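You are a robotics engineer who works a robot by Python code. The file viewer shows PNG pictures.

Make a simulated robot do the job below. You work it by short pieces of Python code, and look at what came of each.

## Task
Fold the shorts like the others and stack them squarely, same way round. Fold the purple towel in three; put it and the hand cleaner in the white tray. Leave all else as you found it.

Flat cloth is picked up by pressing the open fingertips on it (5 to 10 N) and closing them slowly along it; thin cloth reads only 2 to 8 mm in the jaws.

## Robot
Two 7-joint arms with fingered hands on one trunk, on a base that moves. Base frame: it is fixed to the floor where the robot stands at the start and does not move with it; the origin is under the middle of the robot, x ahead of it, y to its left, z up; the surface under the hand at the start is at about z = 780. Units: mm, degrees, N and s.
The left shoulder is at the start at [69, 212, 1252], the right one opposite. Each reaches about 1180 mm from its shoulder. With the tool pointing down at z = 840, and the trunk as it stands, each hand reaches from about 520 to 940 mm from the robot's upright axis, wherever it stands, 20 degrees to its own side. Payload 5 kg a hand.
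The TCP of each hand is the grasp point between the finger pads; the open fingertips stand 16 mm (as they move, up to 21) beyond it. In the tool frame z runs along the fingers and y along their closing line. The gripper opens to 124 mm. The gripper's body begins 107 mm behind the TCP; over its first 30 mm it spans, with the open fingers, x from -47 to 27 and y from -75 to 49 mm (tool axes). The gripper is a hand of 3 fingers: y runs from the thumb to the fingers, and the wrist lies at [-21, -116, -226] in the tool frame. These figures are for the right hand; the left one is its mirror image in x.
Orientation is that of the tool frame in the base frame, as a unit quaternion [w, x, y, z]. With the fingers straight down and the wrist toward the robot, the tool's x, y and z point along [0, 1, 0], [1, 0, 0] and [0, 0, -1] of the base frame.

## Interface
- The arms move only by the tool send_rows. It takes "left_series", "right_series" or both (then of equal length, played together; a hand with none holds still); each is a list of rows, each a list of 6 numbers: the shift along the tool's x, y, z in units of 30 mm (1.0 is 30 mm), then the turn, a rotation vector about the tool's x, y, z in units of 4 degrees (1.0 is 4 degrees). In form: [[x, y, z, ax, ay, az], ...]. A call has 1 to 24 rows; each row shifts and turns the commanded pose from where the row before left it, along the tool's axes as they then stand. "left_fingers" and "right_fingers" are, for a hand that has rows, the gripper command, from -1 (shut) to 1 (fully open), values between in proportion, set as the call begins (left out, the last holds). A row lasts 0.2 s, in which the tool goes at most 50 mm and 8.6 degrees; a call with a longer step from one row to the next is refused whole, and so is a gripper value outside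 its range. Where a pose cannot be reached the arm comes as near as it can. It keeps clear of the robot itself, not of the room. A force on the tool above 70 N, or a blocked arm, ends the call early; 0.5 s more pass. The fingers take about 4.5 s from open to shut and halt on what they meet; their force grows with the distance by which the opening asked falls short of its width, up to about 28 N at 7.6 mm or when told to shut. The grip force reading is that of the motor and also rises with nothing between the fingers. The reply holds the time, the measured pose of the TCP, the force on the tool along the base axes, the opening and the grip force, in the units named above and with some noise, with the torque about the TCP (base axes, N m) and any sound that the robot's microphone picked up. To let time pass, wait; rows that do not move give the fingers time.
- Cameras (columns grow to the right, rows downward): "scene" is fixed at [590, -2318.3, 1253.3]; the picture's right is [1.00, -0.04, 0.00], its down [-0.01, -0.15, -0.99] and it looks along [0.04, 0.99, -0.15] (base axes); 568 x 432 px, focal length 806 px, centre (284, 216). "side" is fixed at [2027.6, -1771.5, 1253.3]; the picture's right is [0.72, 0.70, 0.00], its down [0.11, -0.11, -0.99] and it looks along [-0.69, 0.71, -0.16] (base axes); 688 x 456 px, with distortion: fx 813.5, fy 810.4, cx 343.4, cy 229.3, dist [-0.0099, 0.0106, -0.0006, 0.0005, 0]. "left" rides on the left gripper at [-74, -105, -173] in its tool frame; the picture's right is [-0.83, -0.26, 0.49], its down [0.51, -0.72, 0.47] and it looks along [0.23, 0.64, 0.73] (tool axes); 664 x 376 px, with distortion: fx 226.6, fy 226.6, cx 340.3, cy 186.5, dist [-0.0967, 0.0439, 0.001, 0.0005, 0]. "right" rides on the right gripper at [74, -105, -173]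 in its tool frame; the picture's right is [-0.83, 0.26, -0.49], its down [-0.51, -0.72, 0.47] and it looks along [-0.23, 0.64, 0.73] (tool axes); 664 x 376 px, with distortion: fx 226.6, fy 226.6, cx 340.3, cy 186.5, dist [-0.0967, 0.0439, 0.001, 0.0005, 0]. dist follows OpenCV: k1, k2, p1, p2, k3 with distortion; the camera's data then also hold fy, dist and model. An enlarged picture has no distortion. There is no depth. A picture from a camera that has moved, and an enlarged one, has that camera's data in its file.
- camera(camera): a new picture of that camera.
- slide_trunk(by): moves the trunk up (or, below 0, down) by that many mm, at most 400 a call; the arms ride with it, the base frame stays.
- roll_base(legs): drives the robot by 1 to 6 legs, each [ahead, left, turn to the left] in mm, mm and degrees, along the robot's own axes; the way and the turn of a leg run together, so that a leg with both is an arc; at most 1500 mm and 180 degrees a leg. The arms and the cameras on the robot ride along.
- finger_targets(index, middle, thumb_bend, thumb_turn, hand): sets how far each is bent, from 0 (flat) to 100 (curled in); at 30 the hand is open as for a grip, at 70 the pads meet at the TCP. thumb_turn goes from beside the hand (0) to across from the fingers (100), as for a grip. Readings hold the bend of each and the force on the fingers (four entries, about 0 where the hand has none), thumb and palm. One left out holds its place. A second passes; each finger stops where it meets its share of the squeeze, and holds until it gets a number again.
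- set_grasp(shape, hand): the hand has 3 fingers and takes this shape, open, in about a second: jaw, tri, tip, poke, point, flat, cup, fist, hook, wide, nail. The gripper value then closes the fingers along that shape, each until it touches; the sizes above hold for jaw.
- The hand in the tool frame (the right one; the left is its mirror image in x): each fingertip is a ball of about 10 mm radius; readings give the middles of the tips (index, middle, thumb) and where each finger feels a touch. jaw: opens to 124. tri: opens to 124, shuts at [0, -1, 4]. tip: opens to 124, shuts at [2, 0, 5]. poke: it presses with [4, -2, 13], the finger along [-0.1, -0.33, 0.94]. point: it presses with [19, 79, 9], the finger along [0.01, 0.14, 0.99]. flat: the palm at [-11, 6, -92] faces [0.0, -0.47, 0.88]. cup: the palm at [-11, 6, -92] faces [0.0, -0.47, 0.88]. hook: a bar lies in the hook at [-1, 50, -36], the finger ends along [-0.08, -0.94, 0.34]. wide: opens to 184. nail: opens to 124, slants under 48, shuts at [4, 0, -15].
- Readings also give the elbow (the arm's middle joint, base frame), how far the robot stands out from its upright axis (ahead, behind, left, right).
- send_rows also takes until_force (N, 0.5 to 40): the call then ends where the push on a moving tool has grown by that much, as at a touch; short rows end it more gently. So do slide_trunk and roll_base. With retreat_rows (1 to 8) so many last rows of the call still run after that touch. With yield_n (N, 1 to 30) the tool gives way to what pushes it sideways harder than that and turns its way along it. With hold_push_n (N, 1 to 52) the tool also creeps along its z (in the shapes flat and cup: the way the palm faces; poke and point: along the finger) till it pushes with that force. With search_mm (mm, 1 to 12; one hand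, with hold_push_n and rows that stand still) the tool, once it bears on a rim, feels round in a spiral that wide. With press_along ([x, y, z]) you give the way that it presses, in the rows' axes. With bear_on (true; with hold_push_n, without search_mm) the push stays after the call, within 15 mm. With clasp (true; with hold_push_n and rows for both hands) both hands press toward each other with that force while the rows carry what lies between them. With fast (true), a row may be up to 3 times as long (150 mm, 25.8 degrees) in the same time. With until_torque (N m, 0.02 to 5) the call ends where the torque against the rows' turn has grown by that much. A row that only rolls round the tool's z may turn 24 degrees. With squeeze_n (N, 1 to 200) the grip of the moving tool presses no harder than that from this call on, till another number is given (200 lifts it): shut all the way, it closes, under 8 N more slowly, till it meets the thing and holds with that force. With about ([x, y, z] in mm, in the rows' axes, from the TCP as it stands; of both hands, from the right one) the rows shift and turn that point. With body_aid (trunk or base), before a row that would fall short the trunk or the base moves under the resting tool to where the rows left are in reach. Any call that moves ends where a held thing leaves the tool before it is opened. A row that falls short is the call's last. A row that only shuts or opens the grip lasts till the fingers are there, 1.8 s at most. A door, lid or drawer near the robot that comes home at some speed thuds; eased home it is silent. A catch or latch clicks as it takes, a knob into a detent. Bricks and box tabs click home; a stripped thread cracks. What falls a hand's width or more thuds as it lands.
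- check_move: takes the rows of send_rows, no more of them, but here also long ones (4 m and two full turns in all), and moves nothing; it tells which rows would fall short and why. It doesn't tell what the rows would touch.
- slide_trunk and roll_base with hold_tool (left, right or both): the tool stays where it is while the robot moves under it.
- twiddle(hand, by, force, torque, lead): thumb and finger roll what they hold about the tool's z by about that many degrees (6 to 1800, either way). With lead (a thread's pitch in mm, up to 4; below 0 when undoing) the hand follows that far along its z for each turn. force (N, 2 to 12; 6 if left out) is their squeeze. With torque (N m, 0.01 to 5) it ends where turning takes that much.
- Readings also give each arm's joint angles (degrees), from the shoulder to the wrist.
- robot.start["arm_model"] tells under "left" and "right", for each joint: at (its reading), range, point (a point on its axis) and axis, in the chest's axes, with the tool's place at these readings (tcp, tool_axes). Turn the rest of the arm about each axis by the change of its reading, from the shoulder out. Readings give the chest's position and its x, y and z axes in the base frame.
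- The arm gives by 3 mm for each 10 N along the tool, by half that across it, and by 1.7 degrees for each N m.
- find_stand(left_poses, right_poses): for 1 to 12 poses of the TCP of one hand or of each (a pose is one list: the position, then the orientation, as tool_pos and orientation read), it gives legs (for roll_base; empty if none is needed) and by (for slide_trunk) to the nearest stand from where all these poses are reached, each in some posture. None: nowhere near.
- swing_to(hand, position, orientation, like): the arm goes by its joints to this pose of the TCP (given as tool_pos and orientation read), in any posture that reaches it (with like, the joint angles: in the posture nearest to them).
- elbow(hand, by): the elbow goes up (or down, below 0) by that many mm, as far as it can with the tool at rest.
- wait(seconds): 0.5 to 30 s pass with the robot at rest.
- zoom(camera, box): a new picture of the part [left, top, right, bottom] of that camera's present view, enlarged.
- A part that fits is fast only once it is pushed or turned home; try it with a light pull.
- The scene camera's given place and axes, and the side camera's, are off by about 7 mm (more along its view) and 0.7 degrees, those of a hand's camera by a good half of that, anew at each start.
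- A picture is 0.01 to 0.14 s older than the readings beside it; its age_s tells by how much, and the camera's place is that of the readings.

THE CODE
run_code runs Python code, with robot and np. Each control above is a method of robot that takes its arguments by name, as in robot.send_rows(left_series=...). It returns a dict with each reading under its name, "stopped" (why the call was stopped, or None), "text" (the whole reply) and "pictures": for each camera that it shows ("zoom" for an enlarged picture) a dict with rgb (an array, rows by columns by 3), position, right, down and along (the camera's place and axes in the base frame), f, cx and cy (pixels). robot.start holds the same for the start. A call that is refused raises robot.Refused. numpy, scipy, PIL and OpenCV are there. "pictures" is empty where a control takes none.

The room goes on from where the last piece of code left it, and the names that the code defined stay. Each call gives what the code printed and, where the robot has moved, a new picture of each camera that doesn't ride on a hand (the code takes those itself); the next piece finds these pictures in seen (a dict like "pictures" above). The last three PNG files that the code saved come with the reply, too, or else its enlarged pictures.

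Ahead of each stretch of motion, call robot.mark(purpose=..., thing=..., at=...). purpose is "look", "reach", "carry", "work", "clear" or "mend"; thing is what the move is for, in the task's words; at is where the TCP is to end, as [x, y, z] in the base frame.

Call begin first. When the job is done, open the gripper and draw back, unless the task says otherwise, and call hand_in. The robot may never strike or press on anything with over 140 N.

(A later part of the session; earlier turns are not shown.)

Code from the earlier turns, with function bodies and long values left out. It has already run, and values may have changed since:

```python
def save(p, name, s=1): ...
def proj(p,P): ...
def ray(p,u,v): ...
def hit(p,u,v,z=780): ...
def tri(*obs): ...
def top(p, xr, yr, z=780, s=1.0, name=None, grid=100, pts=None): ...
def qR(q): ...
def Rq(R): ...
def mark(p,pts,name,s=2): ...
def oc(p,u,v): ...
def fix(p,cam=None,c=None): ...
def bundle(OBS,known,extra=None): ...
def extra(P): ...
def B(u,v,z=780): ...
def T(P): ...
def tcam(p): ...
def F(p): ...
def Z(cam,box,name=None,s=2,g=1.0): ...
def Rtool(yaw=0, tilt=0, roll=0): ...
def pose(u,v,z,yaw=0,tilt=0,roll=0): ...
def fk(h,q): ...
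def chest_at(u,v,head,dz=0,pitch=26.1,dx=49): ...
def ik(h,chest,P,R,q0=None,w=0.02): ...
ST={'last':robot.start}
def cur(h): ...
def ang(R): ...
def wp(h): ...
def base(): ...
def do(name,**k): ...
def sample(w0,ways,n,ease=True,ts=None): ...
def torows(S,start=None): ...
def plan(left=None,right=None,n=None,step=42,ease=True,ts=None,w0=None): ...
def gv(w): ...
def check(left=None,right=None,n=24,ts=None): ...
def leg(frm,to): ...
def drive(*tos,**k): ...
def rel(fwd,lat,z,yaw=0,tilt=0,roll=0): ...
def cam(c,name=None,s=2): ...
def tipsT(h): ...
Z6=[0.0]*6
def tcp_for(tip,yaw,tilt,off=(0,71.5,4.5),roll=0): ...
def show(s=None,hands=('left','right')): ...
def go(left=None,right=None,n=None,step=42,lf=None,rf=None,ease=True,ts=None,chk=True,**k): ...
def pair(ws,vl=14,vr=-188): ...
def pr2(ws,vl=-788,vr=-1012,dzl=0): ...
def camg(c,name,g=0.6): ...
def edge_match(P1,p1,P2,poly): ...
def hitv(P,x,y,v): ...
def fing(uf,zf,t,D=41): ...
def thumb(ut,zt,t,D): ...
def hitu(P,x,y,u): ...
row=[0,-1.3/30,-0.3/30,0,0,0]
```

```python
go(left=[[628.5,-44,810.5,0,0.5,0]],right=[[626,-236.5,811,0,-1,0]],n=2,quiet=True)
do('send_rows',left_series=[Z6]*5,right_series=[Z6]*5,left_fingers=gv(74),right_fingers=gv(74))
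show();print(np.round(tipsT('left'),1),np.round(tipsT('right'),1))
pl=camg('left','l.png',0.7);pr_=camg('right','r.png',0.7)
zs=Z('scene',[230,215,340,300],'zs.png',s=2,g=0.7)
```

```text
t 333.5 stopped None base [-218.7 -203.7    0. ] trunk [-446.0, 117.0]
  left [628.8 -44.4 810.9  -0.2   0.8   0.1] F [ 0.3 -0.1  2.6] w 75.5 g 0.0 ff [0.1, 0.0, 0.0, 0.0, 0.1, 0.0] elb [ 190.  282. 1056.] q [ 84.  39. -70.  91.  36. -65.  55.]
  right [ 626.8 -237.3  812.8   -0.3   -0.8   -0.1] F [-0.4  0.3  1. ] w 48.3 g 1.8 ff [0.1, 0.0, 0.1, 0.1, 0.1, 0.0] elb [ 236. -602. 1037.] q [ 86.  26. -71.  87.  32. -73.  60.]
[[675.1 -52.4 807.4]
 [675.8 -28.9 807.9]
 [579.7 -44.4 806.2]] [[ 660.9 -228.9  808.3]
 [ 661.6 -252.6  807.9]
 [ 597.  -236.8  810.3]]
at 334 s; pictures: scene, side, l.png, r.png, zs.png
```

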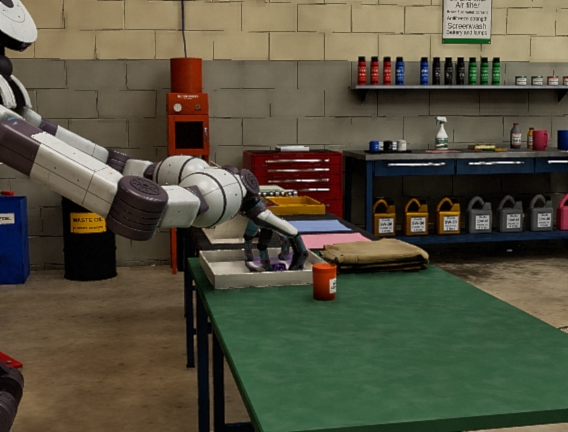

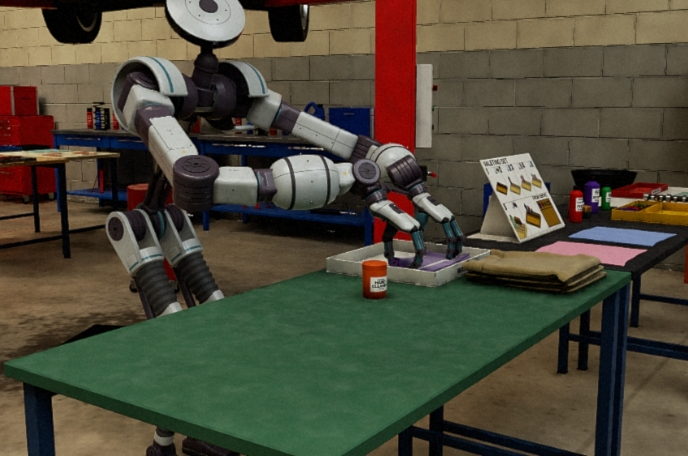

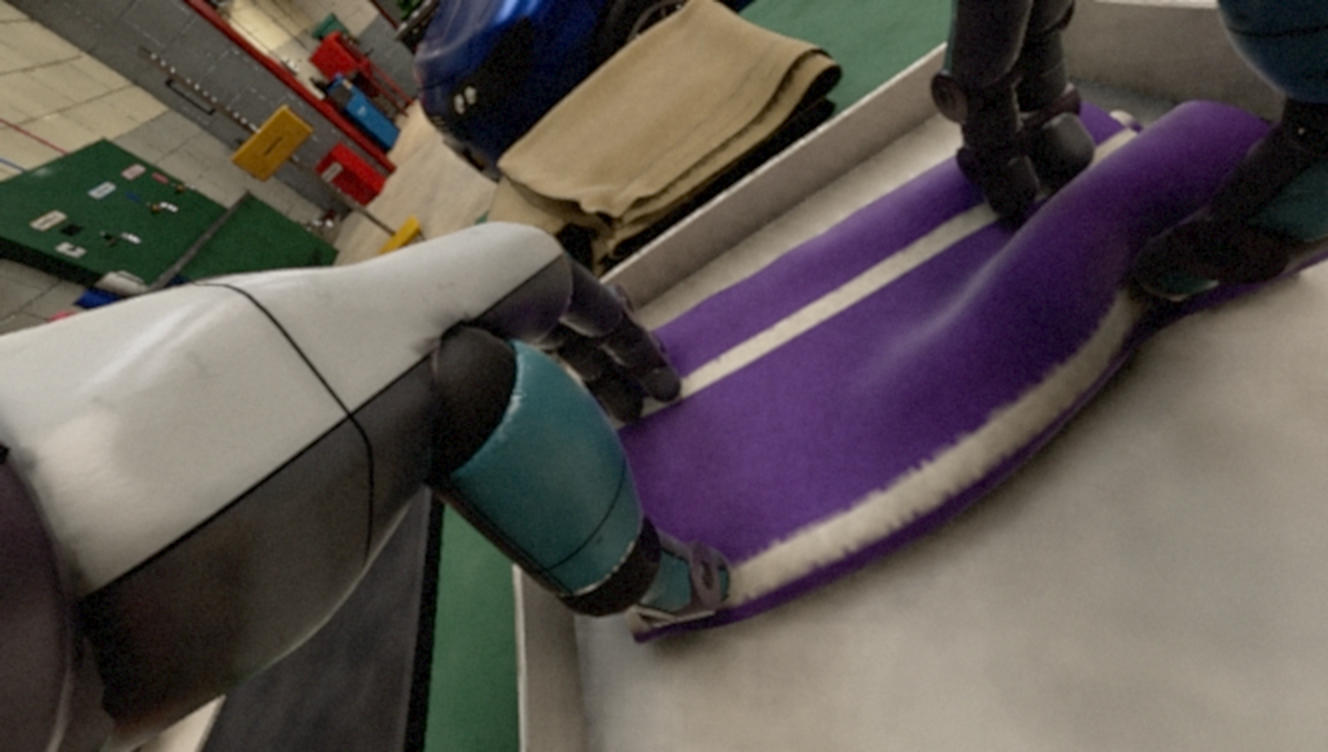

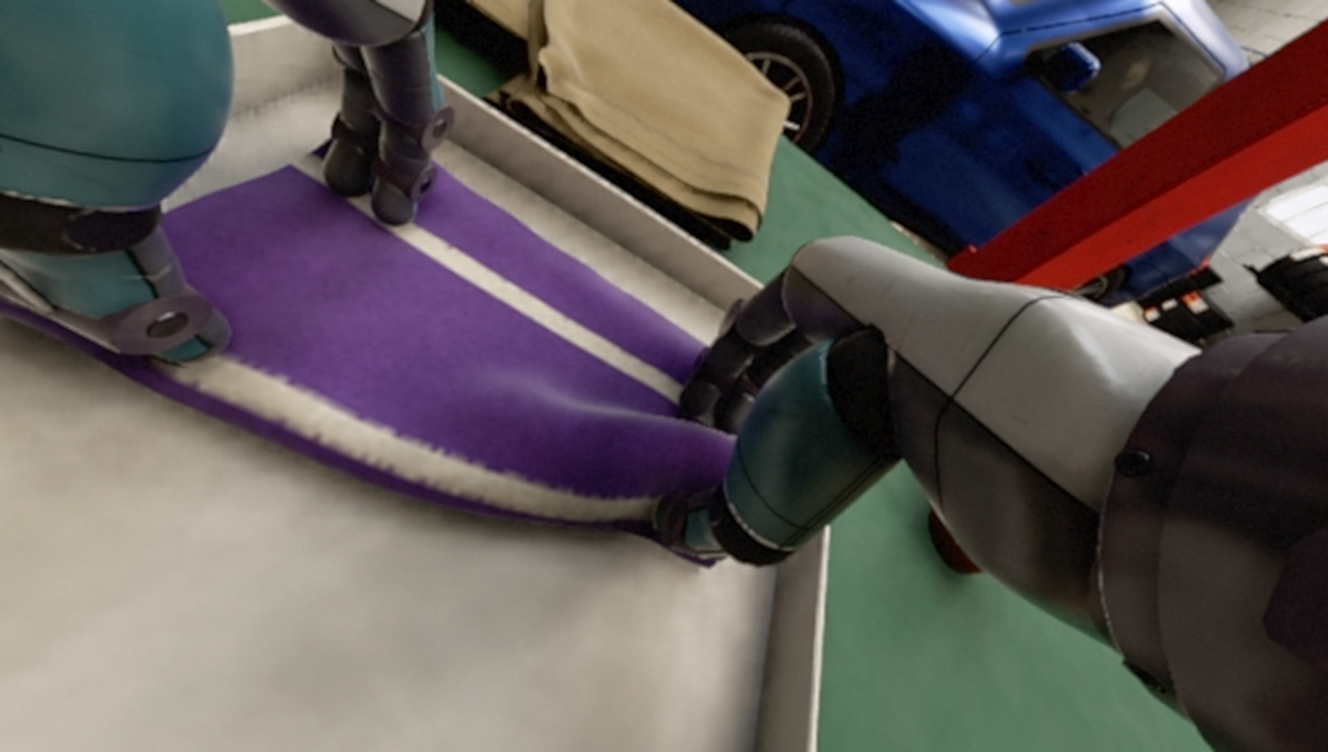

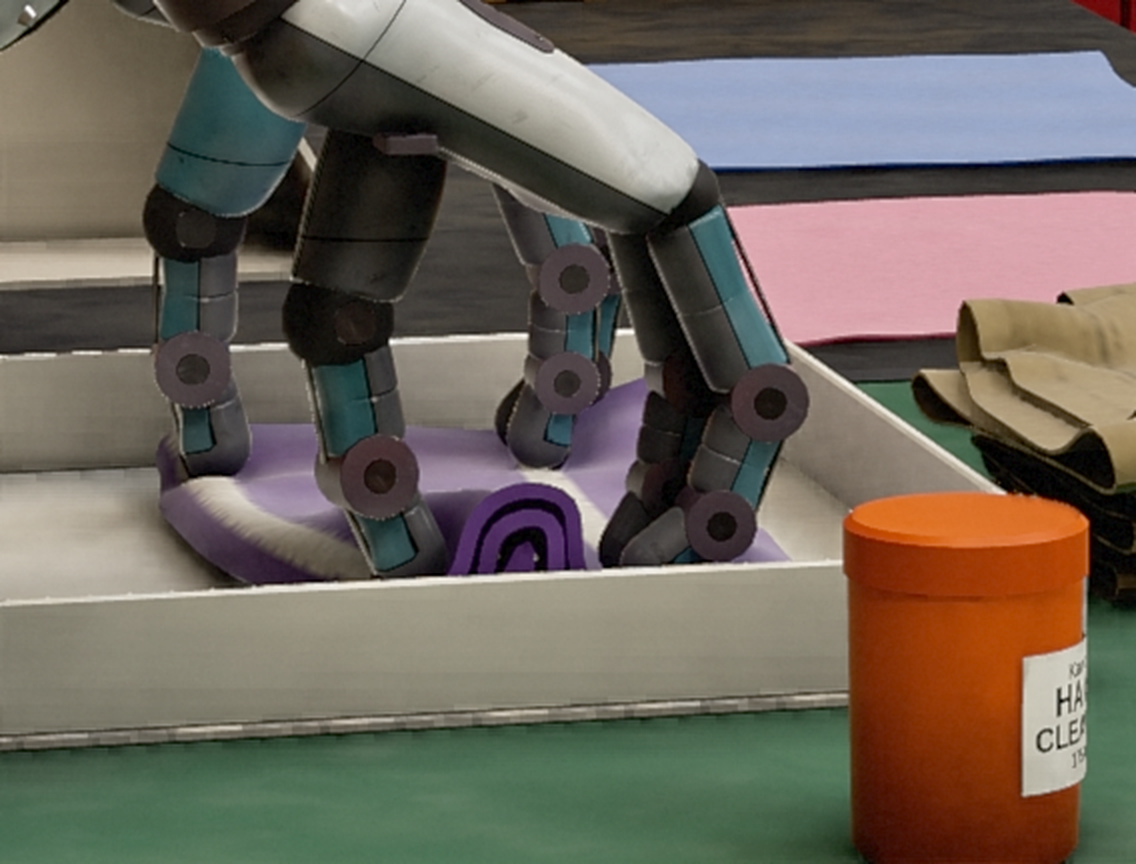

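```python
robot.mark(purpose='mend',thing='folded purple towel, hump at its right end',at=list(B(604,-237,816)))
# thumb (y=-30,z=3 in the tool) stays at z=807.5 while the fingers lift
def th2(ut,zt,t,D=30):
    a=np.radians(t); return [ut+D*np.cos(a)-3*np.sin(a),-237,zt+D*np.sin(a)+3*np.cos(a),0,t,0]
go(right=[th2(593,807.5,5),th2(584,807,10),th2(576,806.5,11)],n=7)
print(np.round(tipsT('right'),1))
pl=camg('left','l.png',0.7);pr_=camg('right','r.png',0.7)
zs=Z('scene',[230,215,340,300],'zs.png',s=2,g=0.7)
```

```text
t 335.5 stopped None base [-218.7 -203.7    0. ] trunk [-446.0, 117.0]
  right [ 604.8 -236.   811.7    0.2   10.9    0. ] F [-0.1 -0.1 -0.3] w 45.4 g 0.3 ff [0.0, 0.0, 0.0, 0.0, 0.0, 0.0] elb [ 207. -629. 1013.] q [ 81.  30. -72.  97.  17. -70.  68.]
[[ 638.9 -227.7  813.1]
 [ 637.8 -250.4  812.5]
 [ 573.9 -236.4  802.9]]
at 335 s; pictures: scene, side, l.png, r.png, zs.png
```

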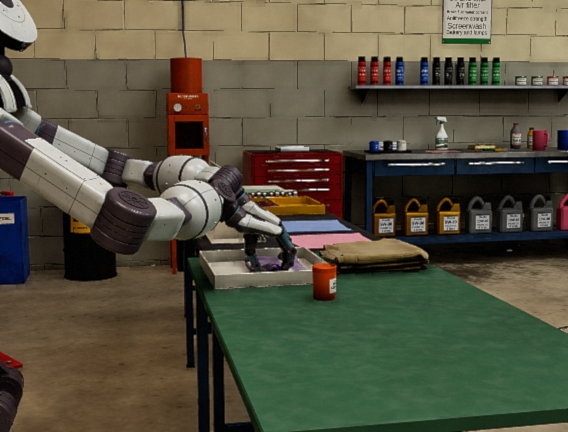

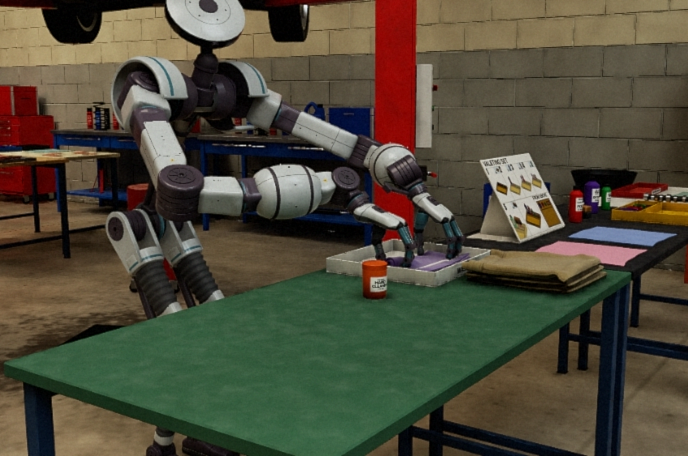

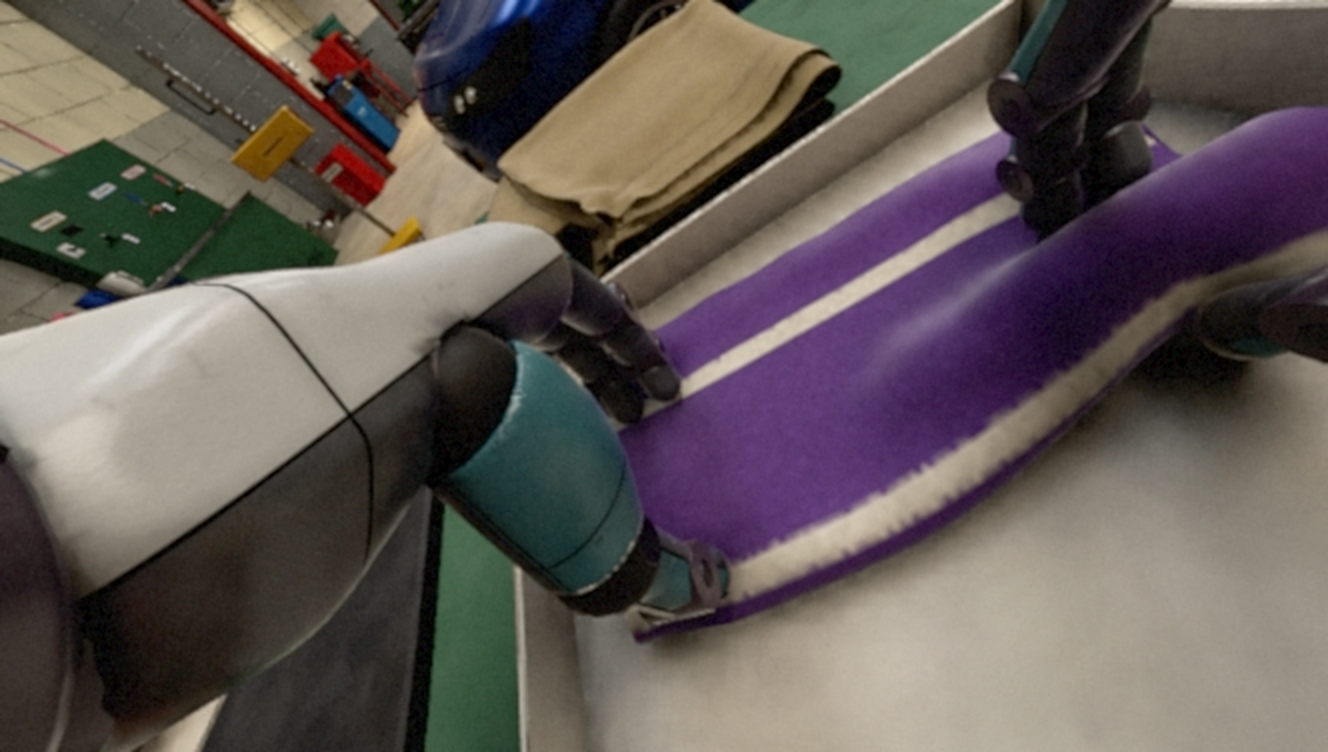

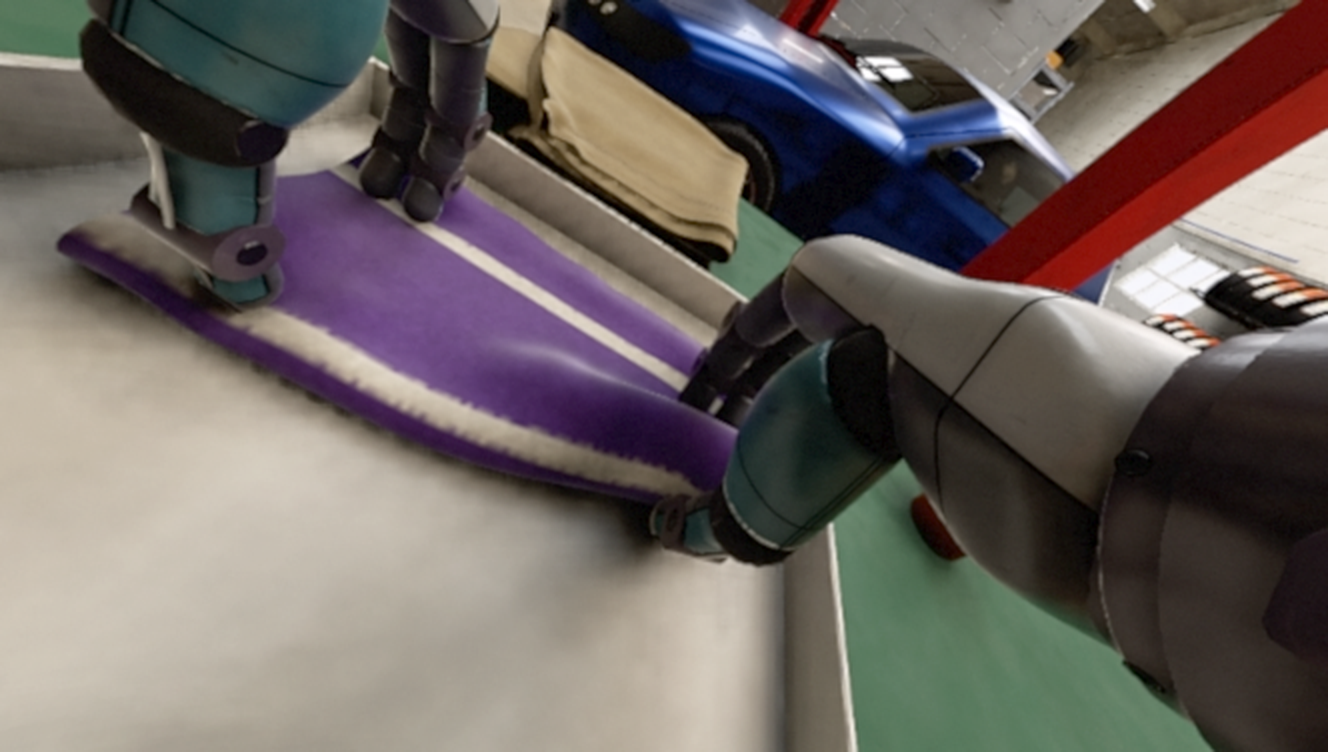

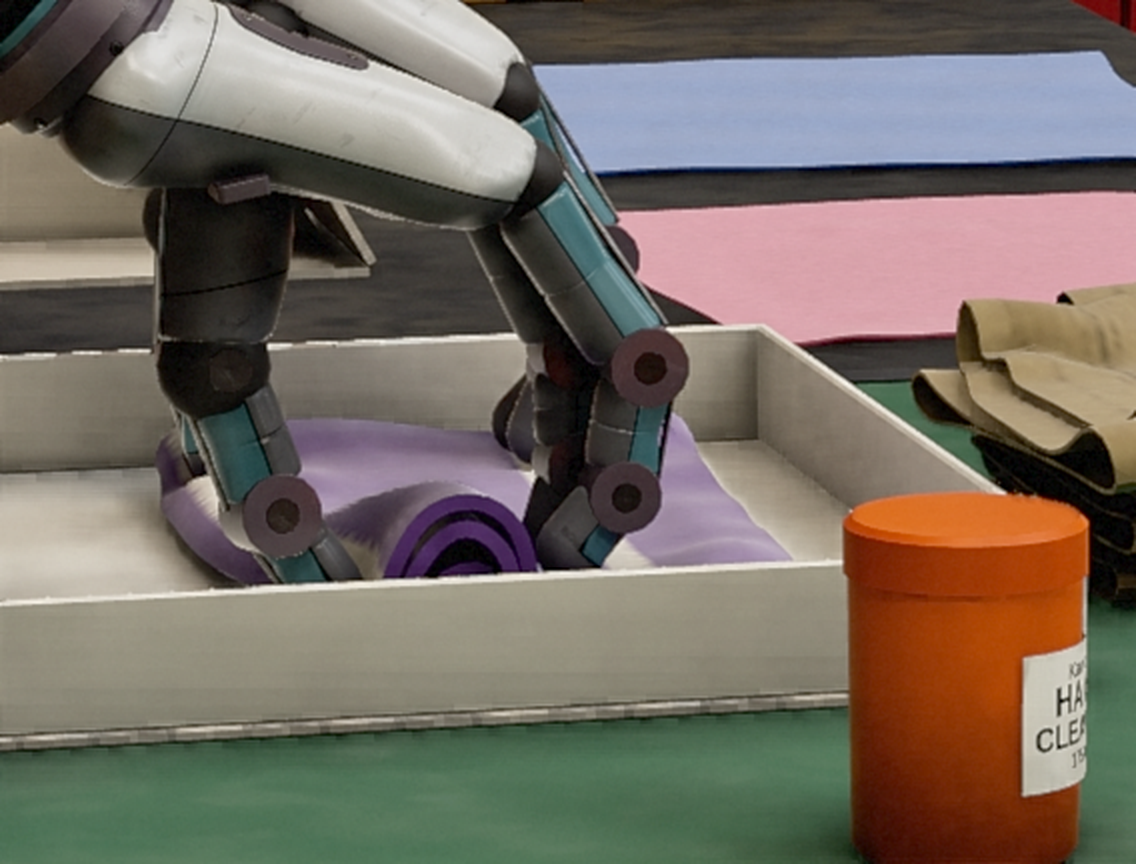

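```python
S=F(zs);L=F(pl);Rr=F(pr_)
for p in [(470,496),(388,577),(537,570),(420,512),(610,550),(790,560)]: print(p,np.round(hitv(S,p[0]/2,p[1]/2,-280)))
zd=Z('side',[360,220,480,290],'zd.png',s=2,g=0.7)
zl=Z('left',[480,20,664,220],'zl.png',s=2,g=0.55)
# stripe near the right thumb from both hand cameras
for p in [(1190,290),(1120,345),(1000,425),(850,520)]:
    print(p,edge_match(L,p,Rr,[(250,320),(420,405),(560,452),(690,488)]))
top(L,(540,780),(-330,50),z=800,s=2.5,grid=50,name='t.png')
```

```text
(470, 496) [ 611. -280.  834.]
(388, 577) [ 588. -280.  813.]
(537, 570) [ 629. -280.  813.]
(420, 512) [ 597. -280.  831.]
(610, 550) [ 649. -280.  818.]
(790, 560) [ 699. -280.  813.]
(1190, 290) (array([ 591.2, -233.2,  807.3]), [0.3, 0.3], array([670., 482.]))
(1120, 345) (array([ 585.4, -208. ,  806.5]), [0.2, 0.2], array([620., 469.]))
(1000, 425) (array([ 583.8, -166.7,  794.8]), [0.1, 0.1], array([528., 441.]))
(850, 520) (array([ 579.5, -102. ,  787.2]), [0.3, 0.3], array([381., 385.]))
at 335 s; pictures: zd.png, zl.png, t.png
```

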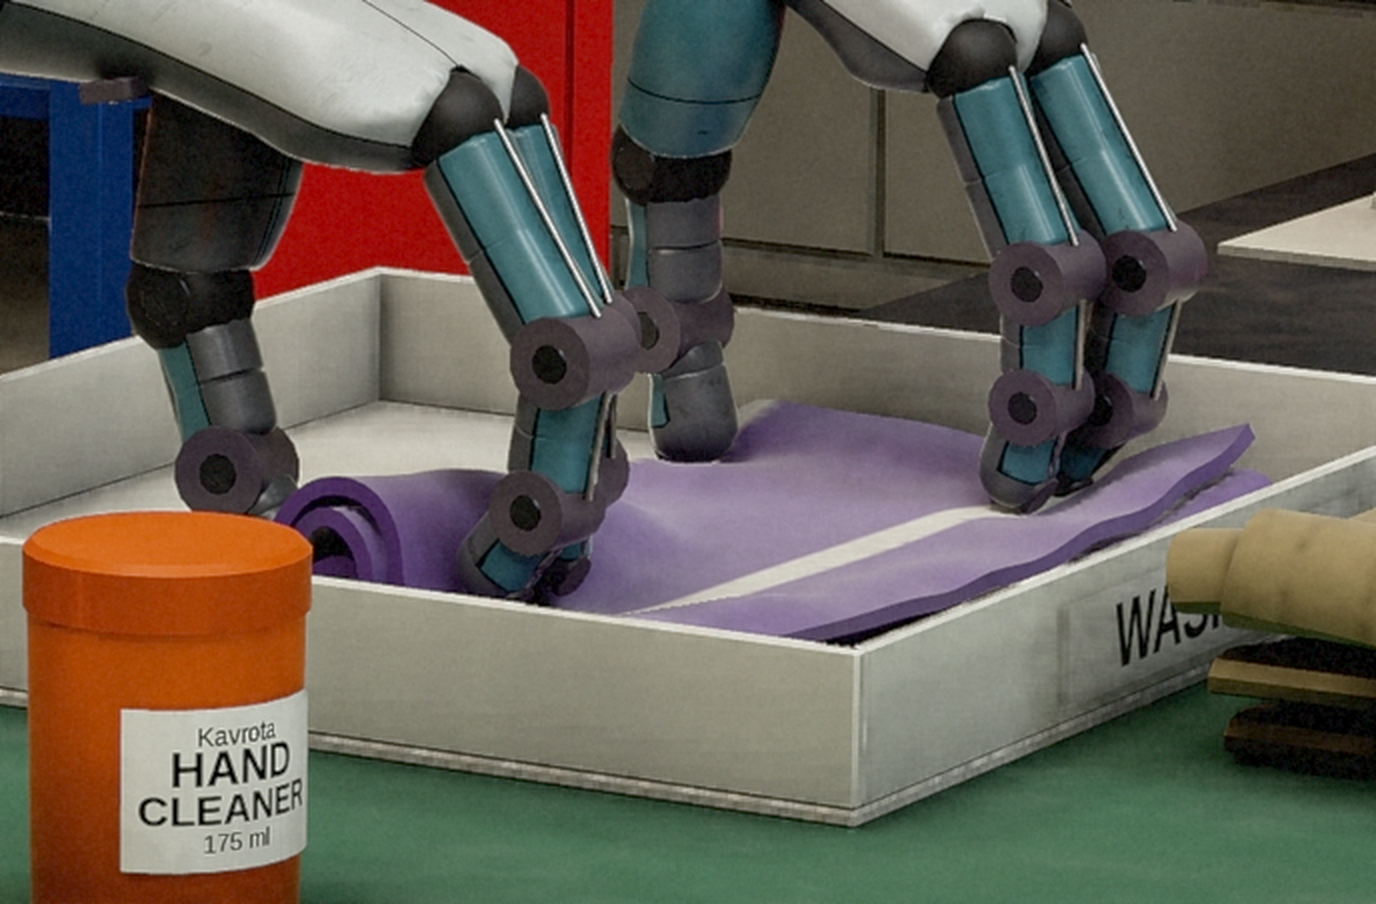

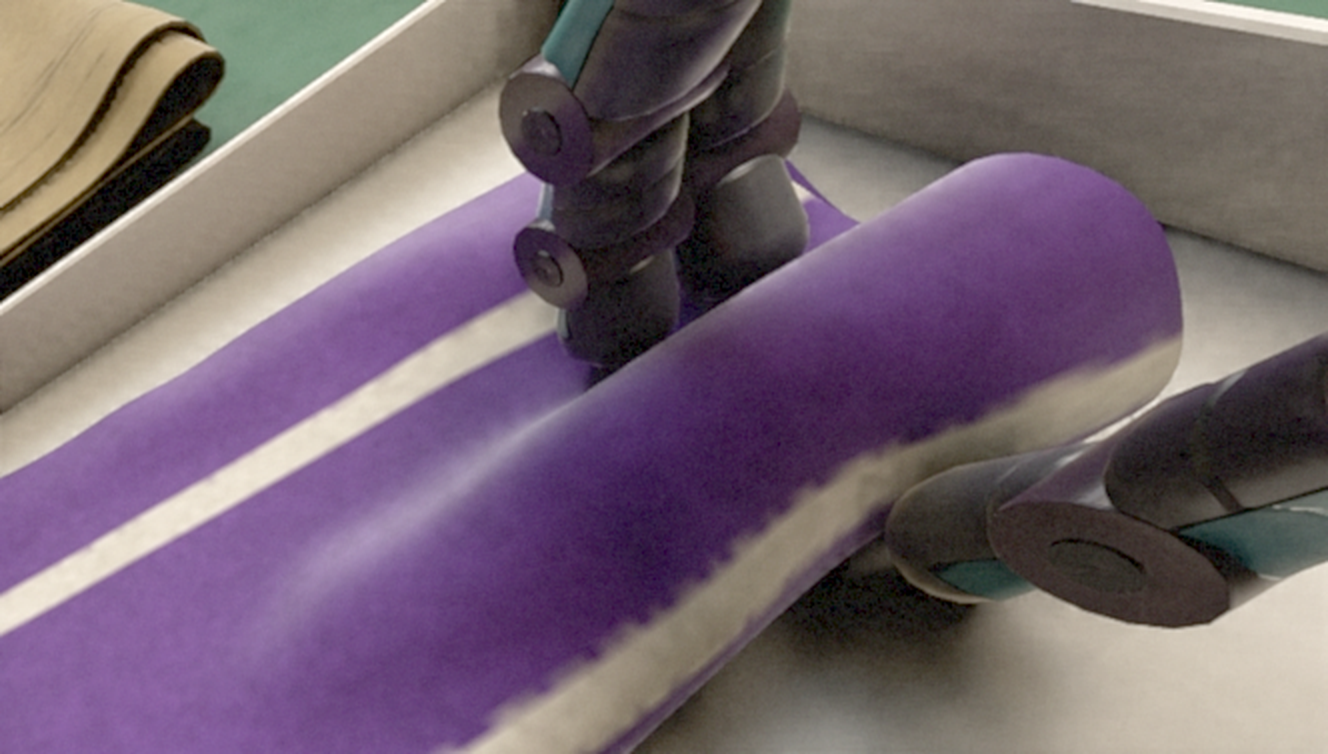

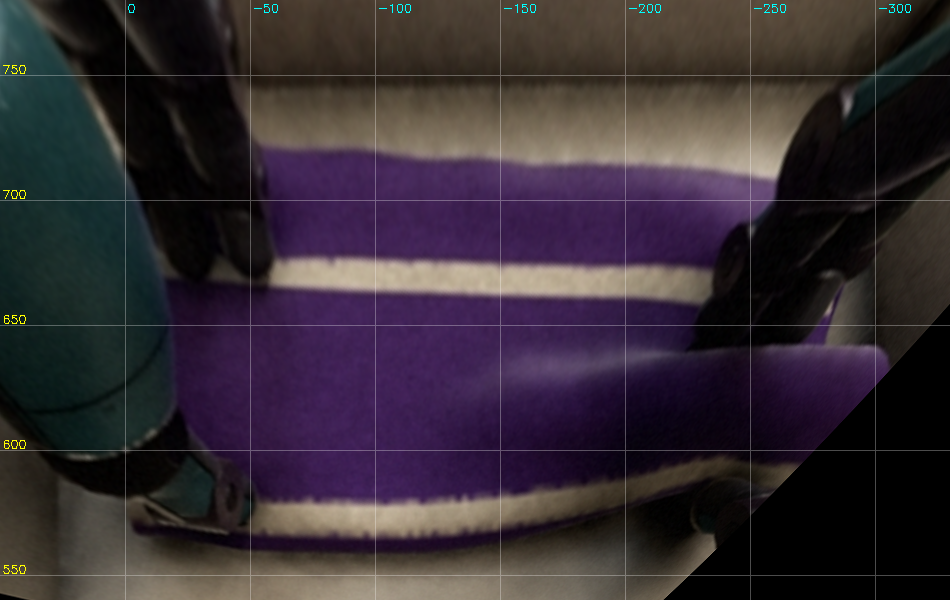

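```python
def th2(ut,zt,t,D=32,v=-245):
    a=np.radians(t); return [ut+D*np.cos(a)-3*np.sin(a),v,zt+D*np.sin(a)+3*np.cos(a),0,t,0]
robot.mark(purpose='mend',thing='folded purple towel, hump at its right end',at=list(B(650,-245,820)))
go(right=[th2(572,830,16,v=-240),th2(586,846,20),th2(600,834,20),th2(613,820,20),th2(621,808,20)],n=11)
print(np.round(tipsT('right'),1))
zl=Z('left',[440,20,664,220],'zl.png',s=2,g=0.55);pr_=camg('right','r.png',0.7)
zs=Z('scene',[230,215,340,300],'zs.png',s=2,g=0.7)
```

```text
t 338.0 stopped None base [-218.8 -203.7    0. ] trunk [-446.0, 117.0]
  right [ 648.9 -244.8  825.9    0.2   19.5   -0.2] F [-1.9 -0.2  7.1] w 71.0 g 0.0 ff [0.0, 0.0, 0.0, 0.0, 0.1, 0.0] elb [ 209. -627. 1015.] q [ 81.  30. -73.  93.   8. -64.  71.]
[[ 693.5 -236.5  836.2]
 [ 695.  -260.   836.5]
 [ 605.2 -244.7  807.5]]
at 338 s; pictures: scene, side, zl.png, r.png, zs.png
```

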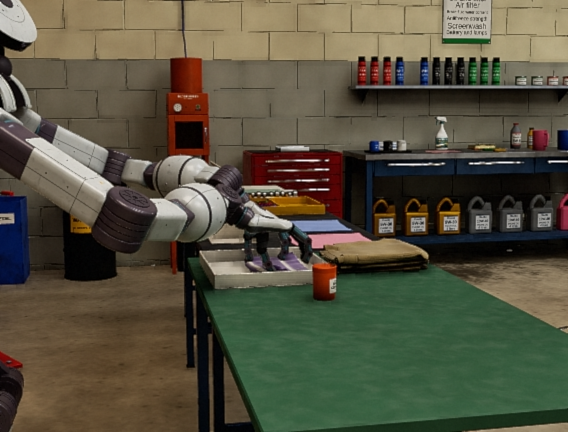

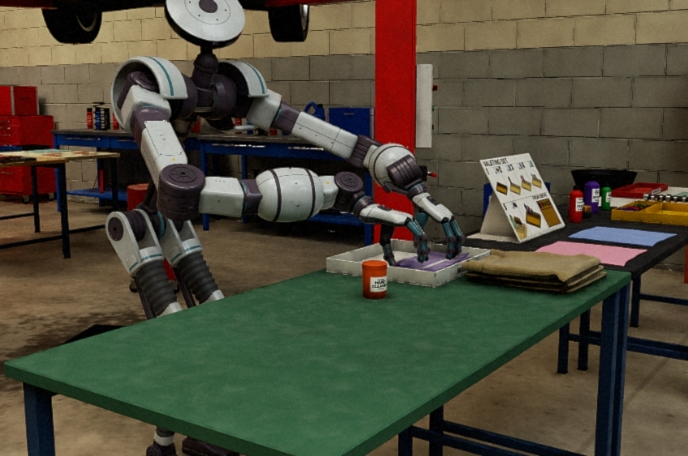

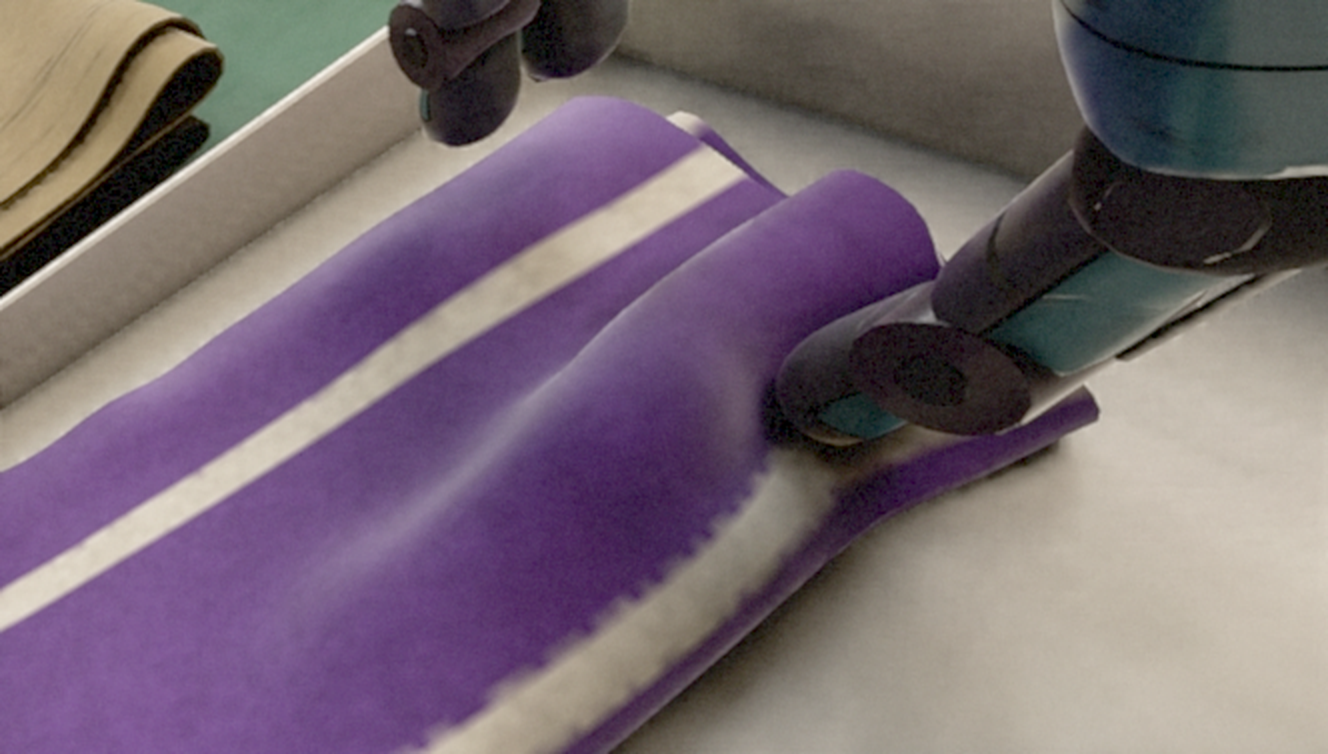

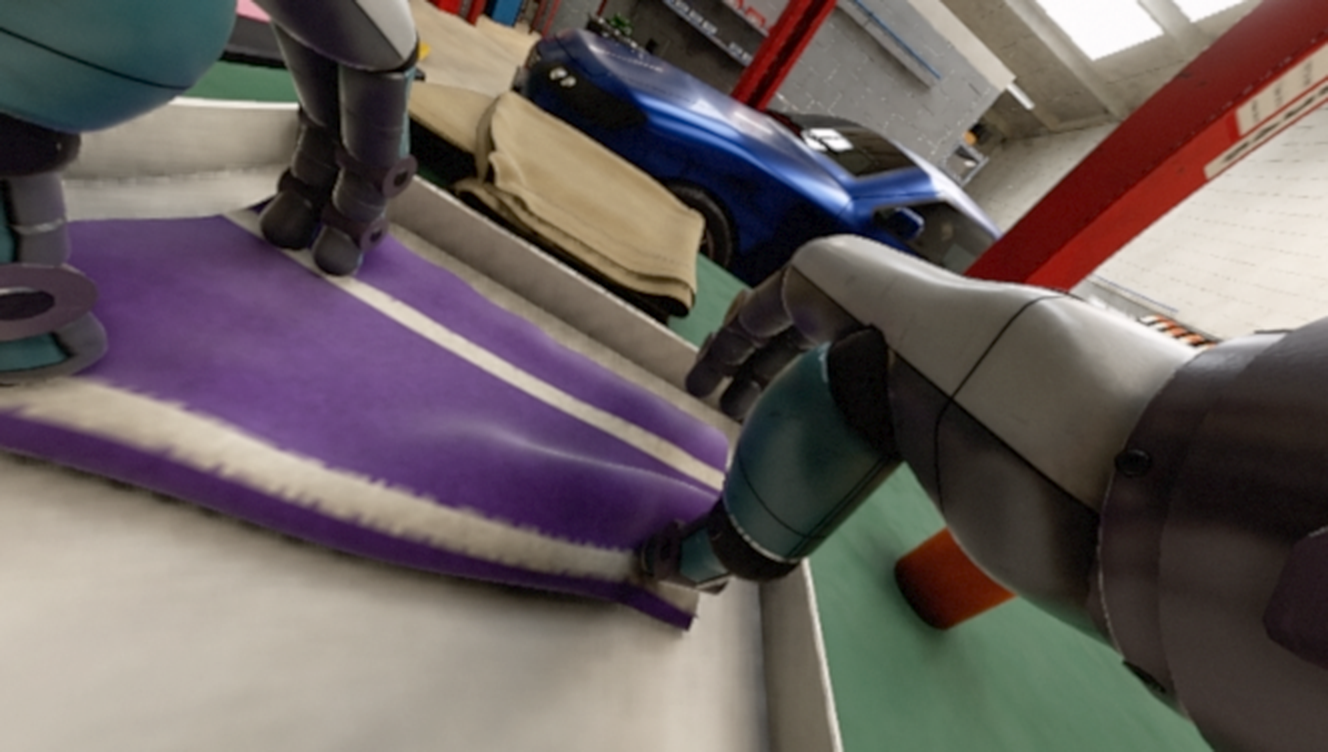

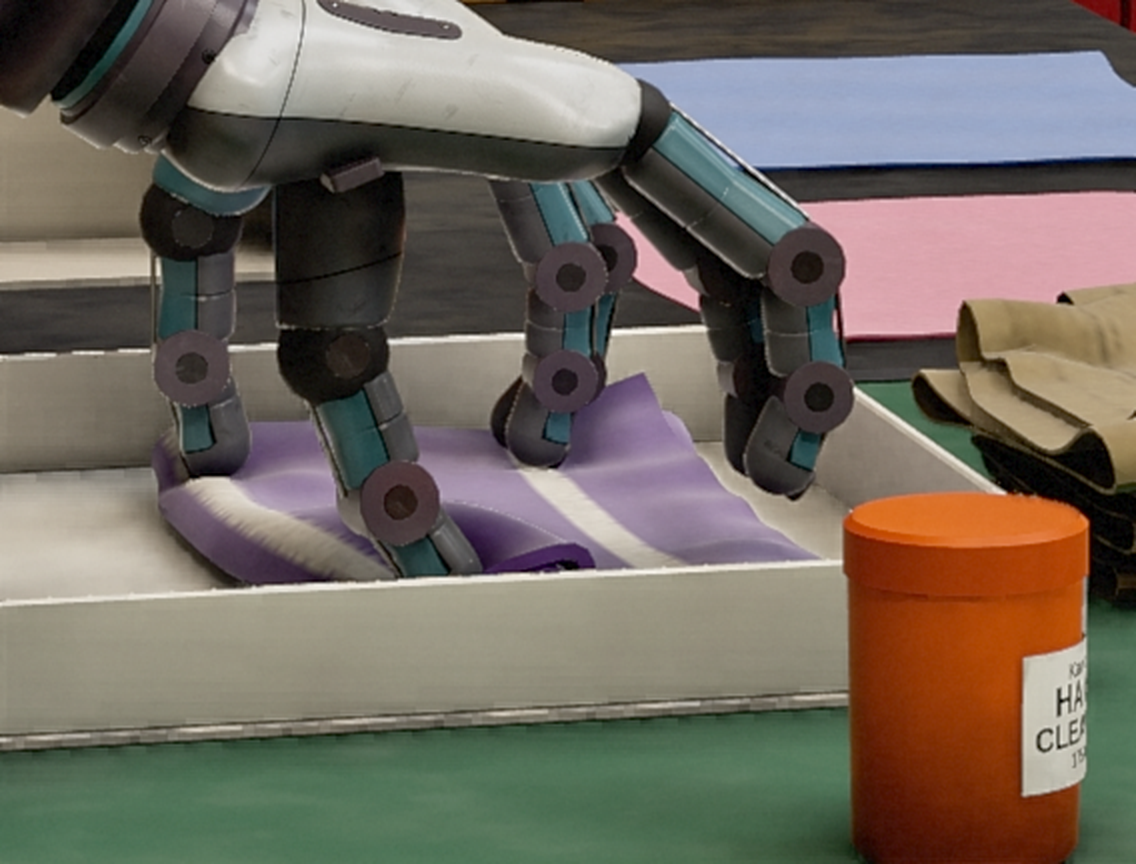

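```python
robot.mark(purpose='mend',thing='folded purple towel, hump at its right end',at=list(B(627,-245,826)))
a=np.radians(19.5)
row=[0,-3.2*np.cos(a)/30,-3.2*np.sin(a)/30,0,0,0]
do('send_rows',right_series=[row]*7,hold_push_n=4,press_along=[0,-np.sin(a),np.cos(a)])
show();print(np.round(tipsT('right'),1))
zl=Z('left',[440,20,664,220],'zl.png',s=2,g=0.55);pr_=camg('right','r.png',0.7)
zs=Z('scene',[230,215,340,300],'zs.png',s=2,g=0.7)
```

```text
t 340.2 stopped None base [-218.7 -203.7    0. ] trunk [-446.0, 117.0]
  left [628.4 -43.3 810.8  -0.2   0.8   0.1] F [-0.   0.5  2.2] w 73.9 g 0.0 ff [0.0, 0.0, 0.1, 0.0, 0.1, 0.1] elb [ 189.  282. 1056.] q [ 84.  40. -70.  91.  36. -65.  55.]
  right [ 627.7 -245.1  827.4    0.1   20.1   -0.1] F [1.1 0.5 5.1] w 75.8 g 0.0 ff [0.0, 0.0, 0.0, 0.0, 0.0, 0.1] elb [ 200. -637. 1009.] q [ 80.  31. -72.  97.   6. -66.  72.]
[[ 672.3 -236.9  838.2]
 [ 673.7 -260.4  838.4]
 [ 583.9 -245.6  806.7]]
at 340 s; pictures: scene, side, zl.png, r.png, zs.png
```

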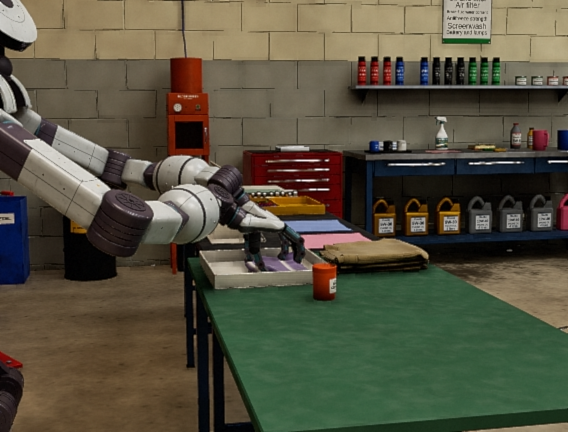

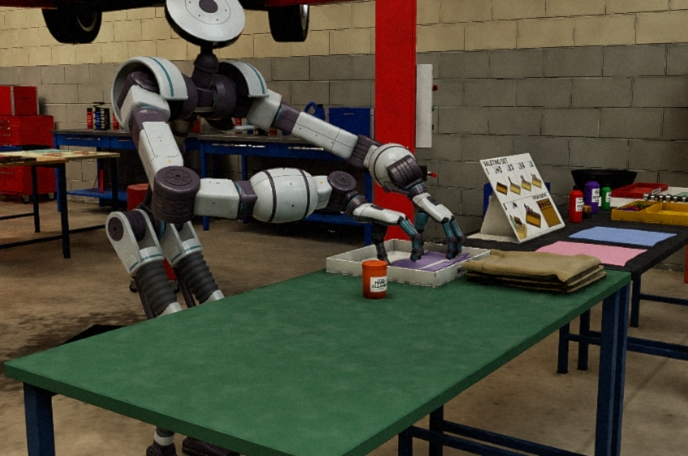

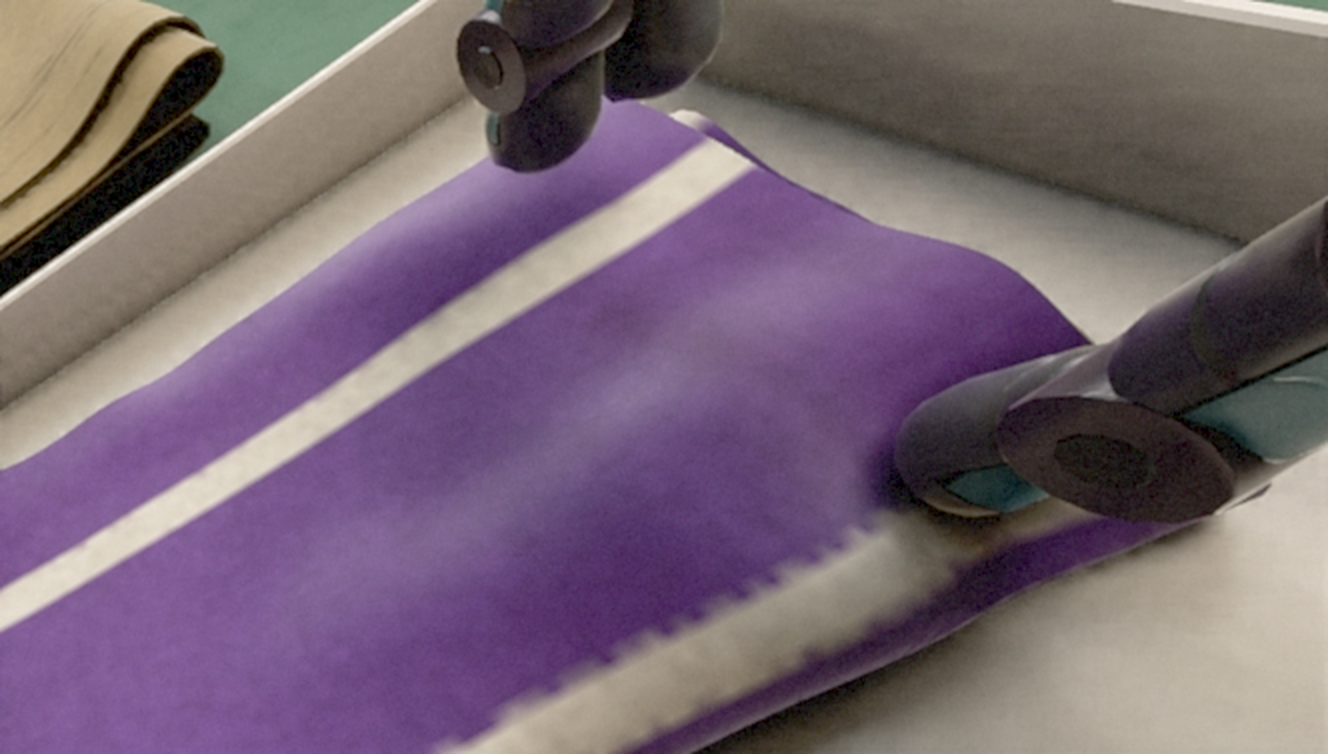

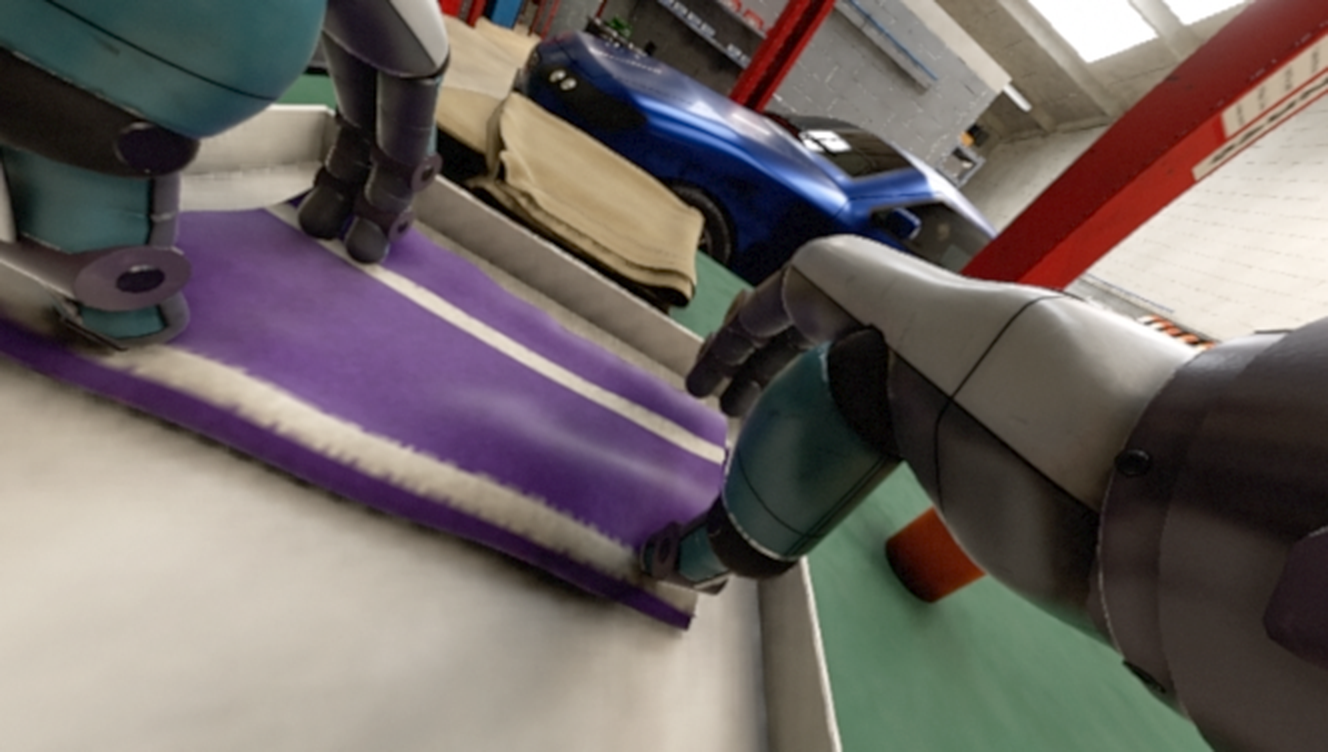

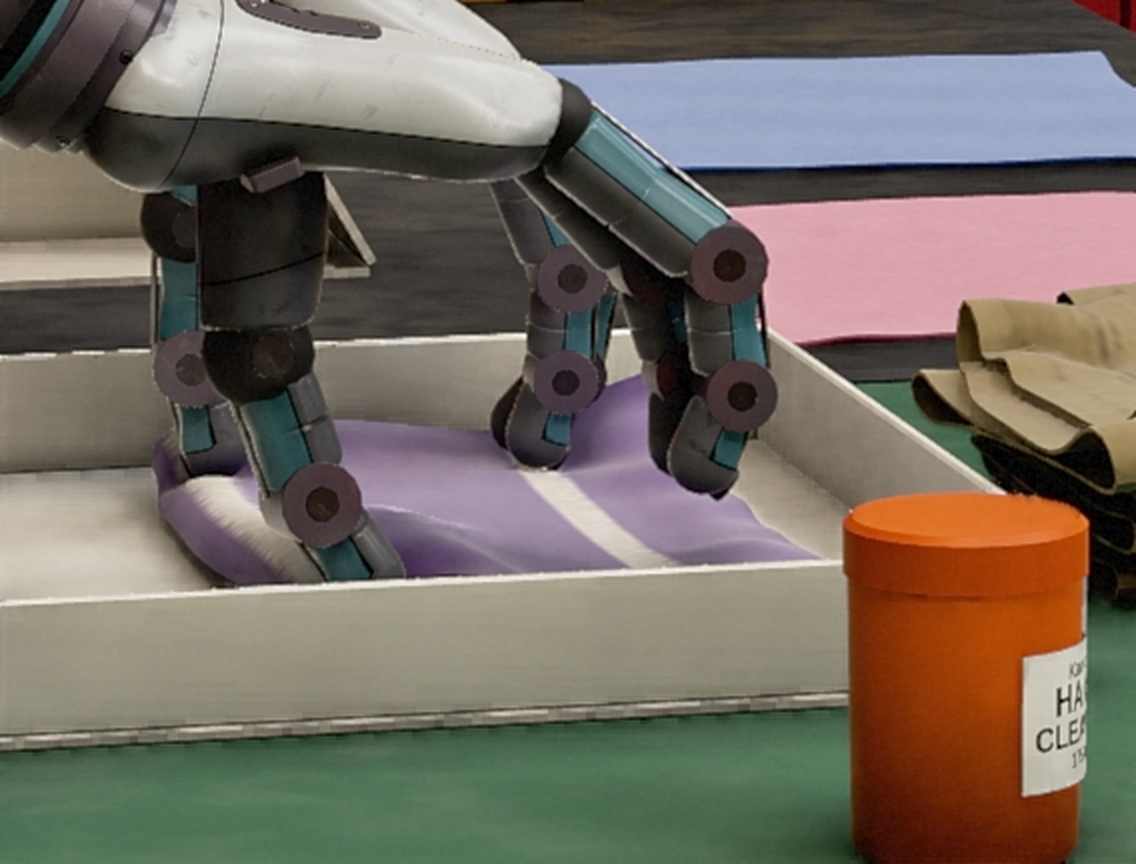

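```python
a=np.radians(20)
row=[0,-2.6*np.cos(a)/30,-2.6*np.sin(a)/30,0,0,0]
do('send_rows',right_series=[row]*2,hold_push_n=4,press_along=[0,-np.sin(a),np.cos(a)])
robot.mark(purpose='clear',thing='folded purple towel',at=list(B(640,-330,950)))
Lw=[[628,-43,850,0,1,0],[590,-30,930,0,2,0],[520,-5,985,0,4,0]]
Rw=[[622,-245,866,0,17,0],[628,-275,925,0,10,0],[645,-340,950,0,4,0]]
r=str(check(left=Lw,right=Rw)); assert r.startswith('every row'),r
go(left=Lw,right=Rw,n=10)
pl=camg('left','l.png',0.7);pr_=camg('right','r.png',0.7)
top(F(pl),(420,860),(-400,100),z=800,s=2,grid=50,name='t.png')
```

```text
t 343.4 stopped None base [-218.7 -203.7    0. ] trunk [-446.0, 117.0]
  left [520.7  -4.8 984.7   0.3   4.    0. ] F [0.4 0.3 0.5] w 74.2 g 0.0 ff [0.0, 0.0, 0.0, 0.0, 0.0, 0.0] elb [ 135.  370. 1125.] q [ 89.  54. -63. 117.  43. -79.  59.]
  right [ 643.6 -340.7  947.6    0.2    4.3    0. ] F [-0.3  0.4  0.1] w 73.6 g 0.2 ff [0.0, 0.1, 0.0, 0.0, 0.1, 0.0] elb [ 215. -685. 1096.] q [ 91.  38. -65.  96.  38. -74.  53.]
at 343 s; pictures: scene, side, l.png, r.png, t.png
```

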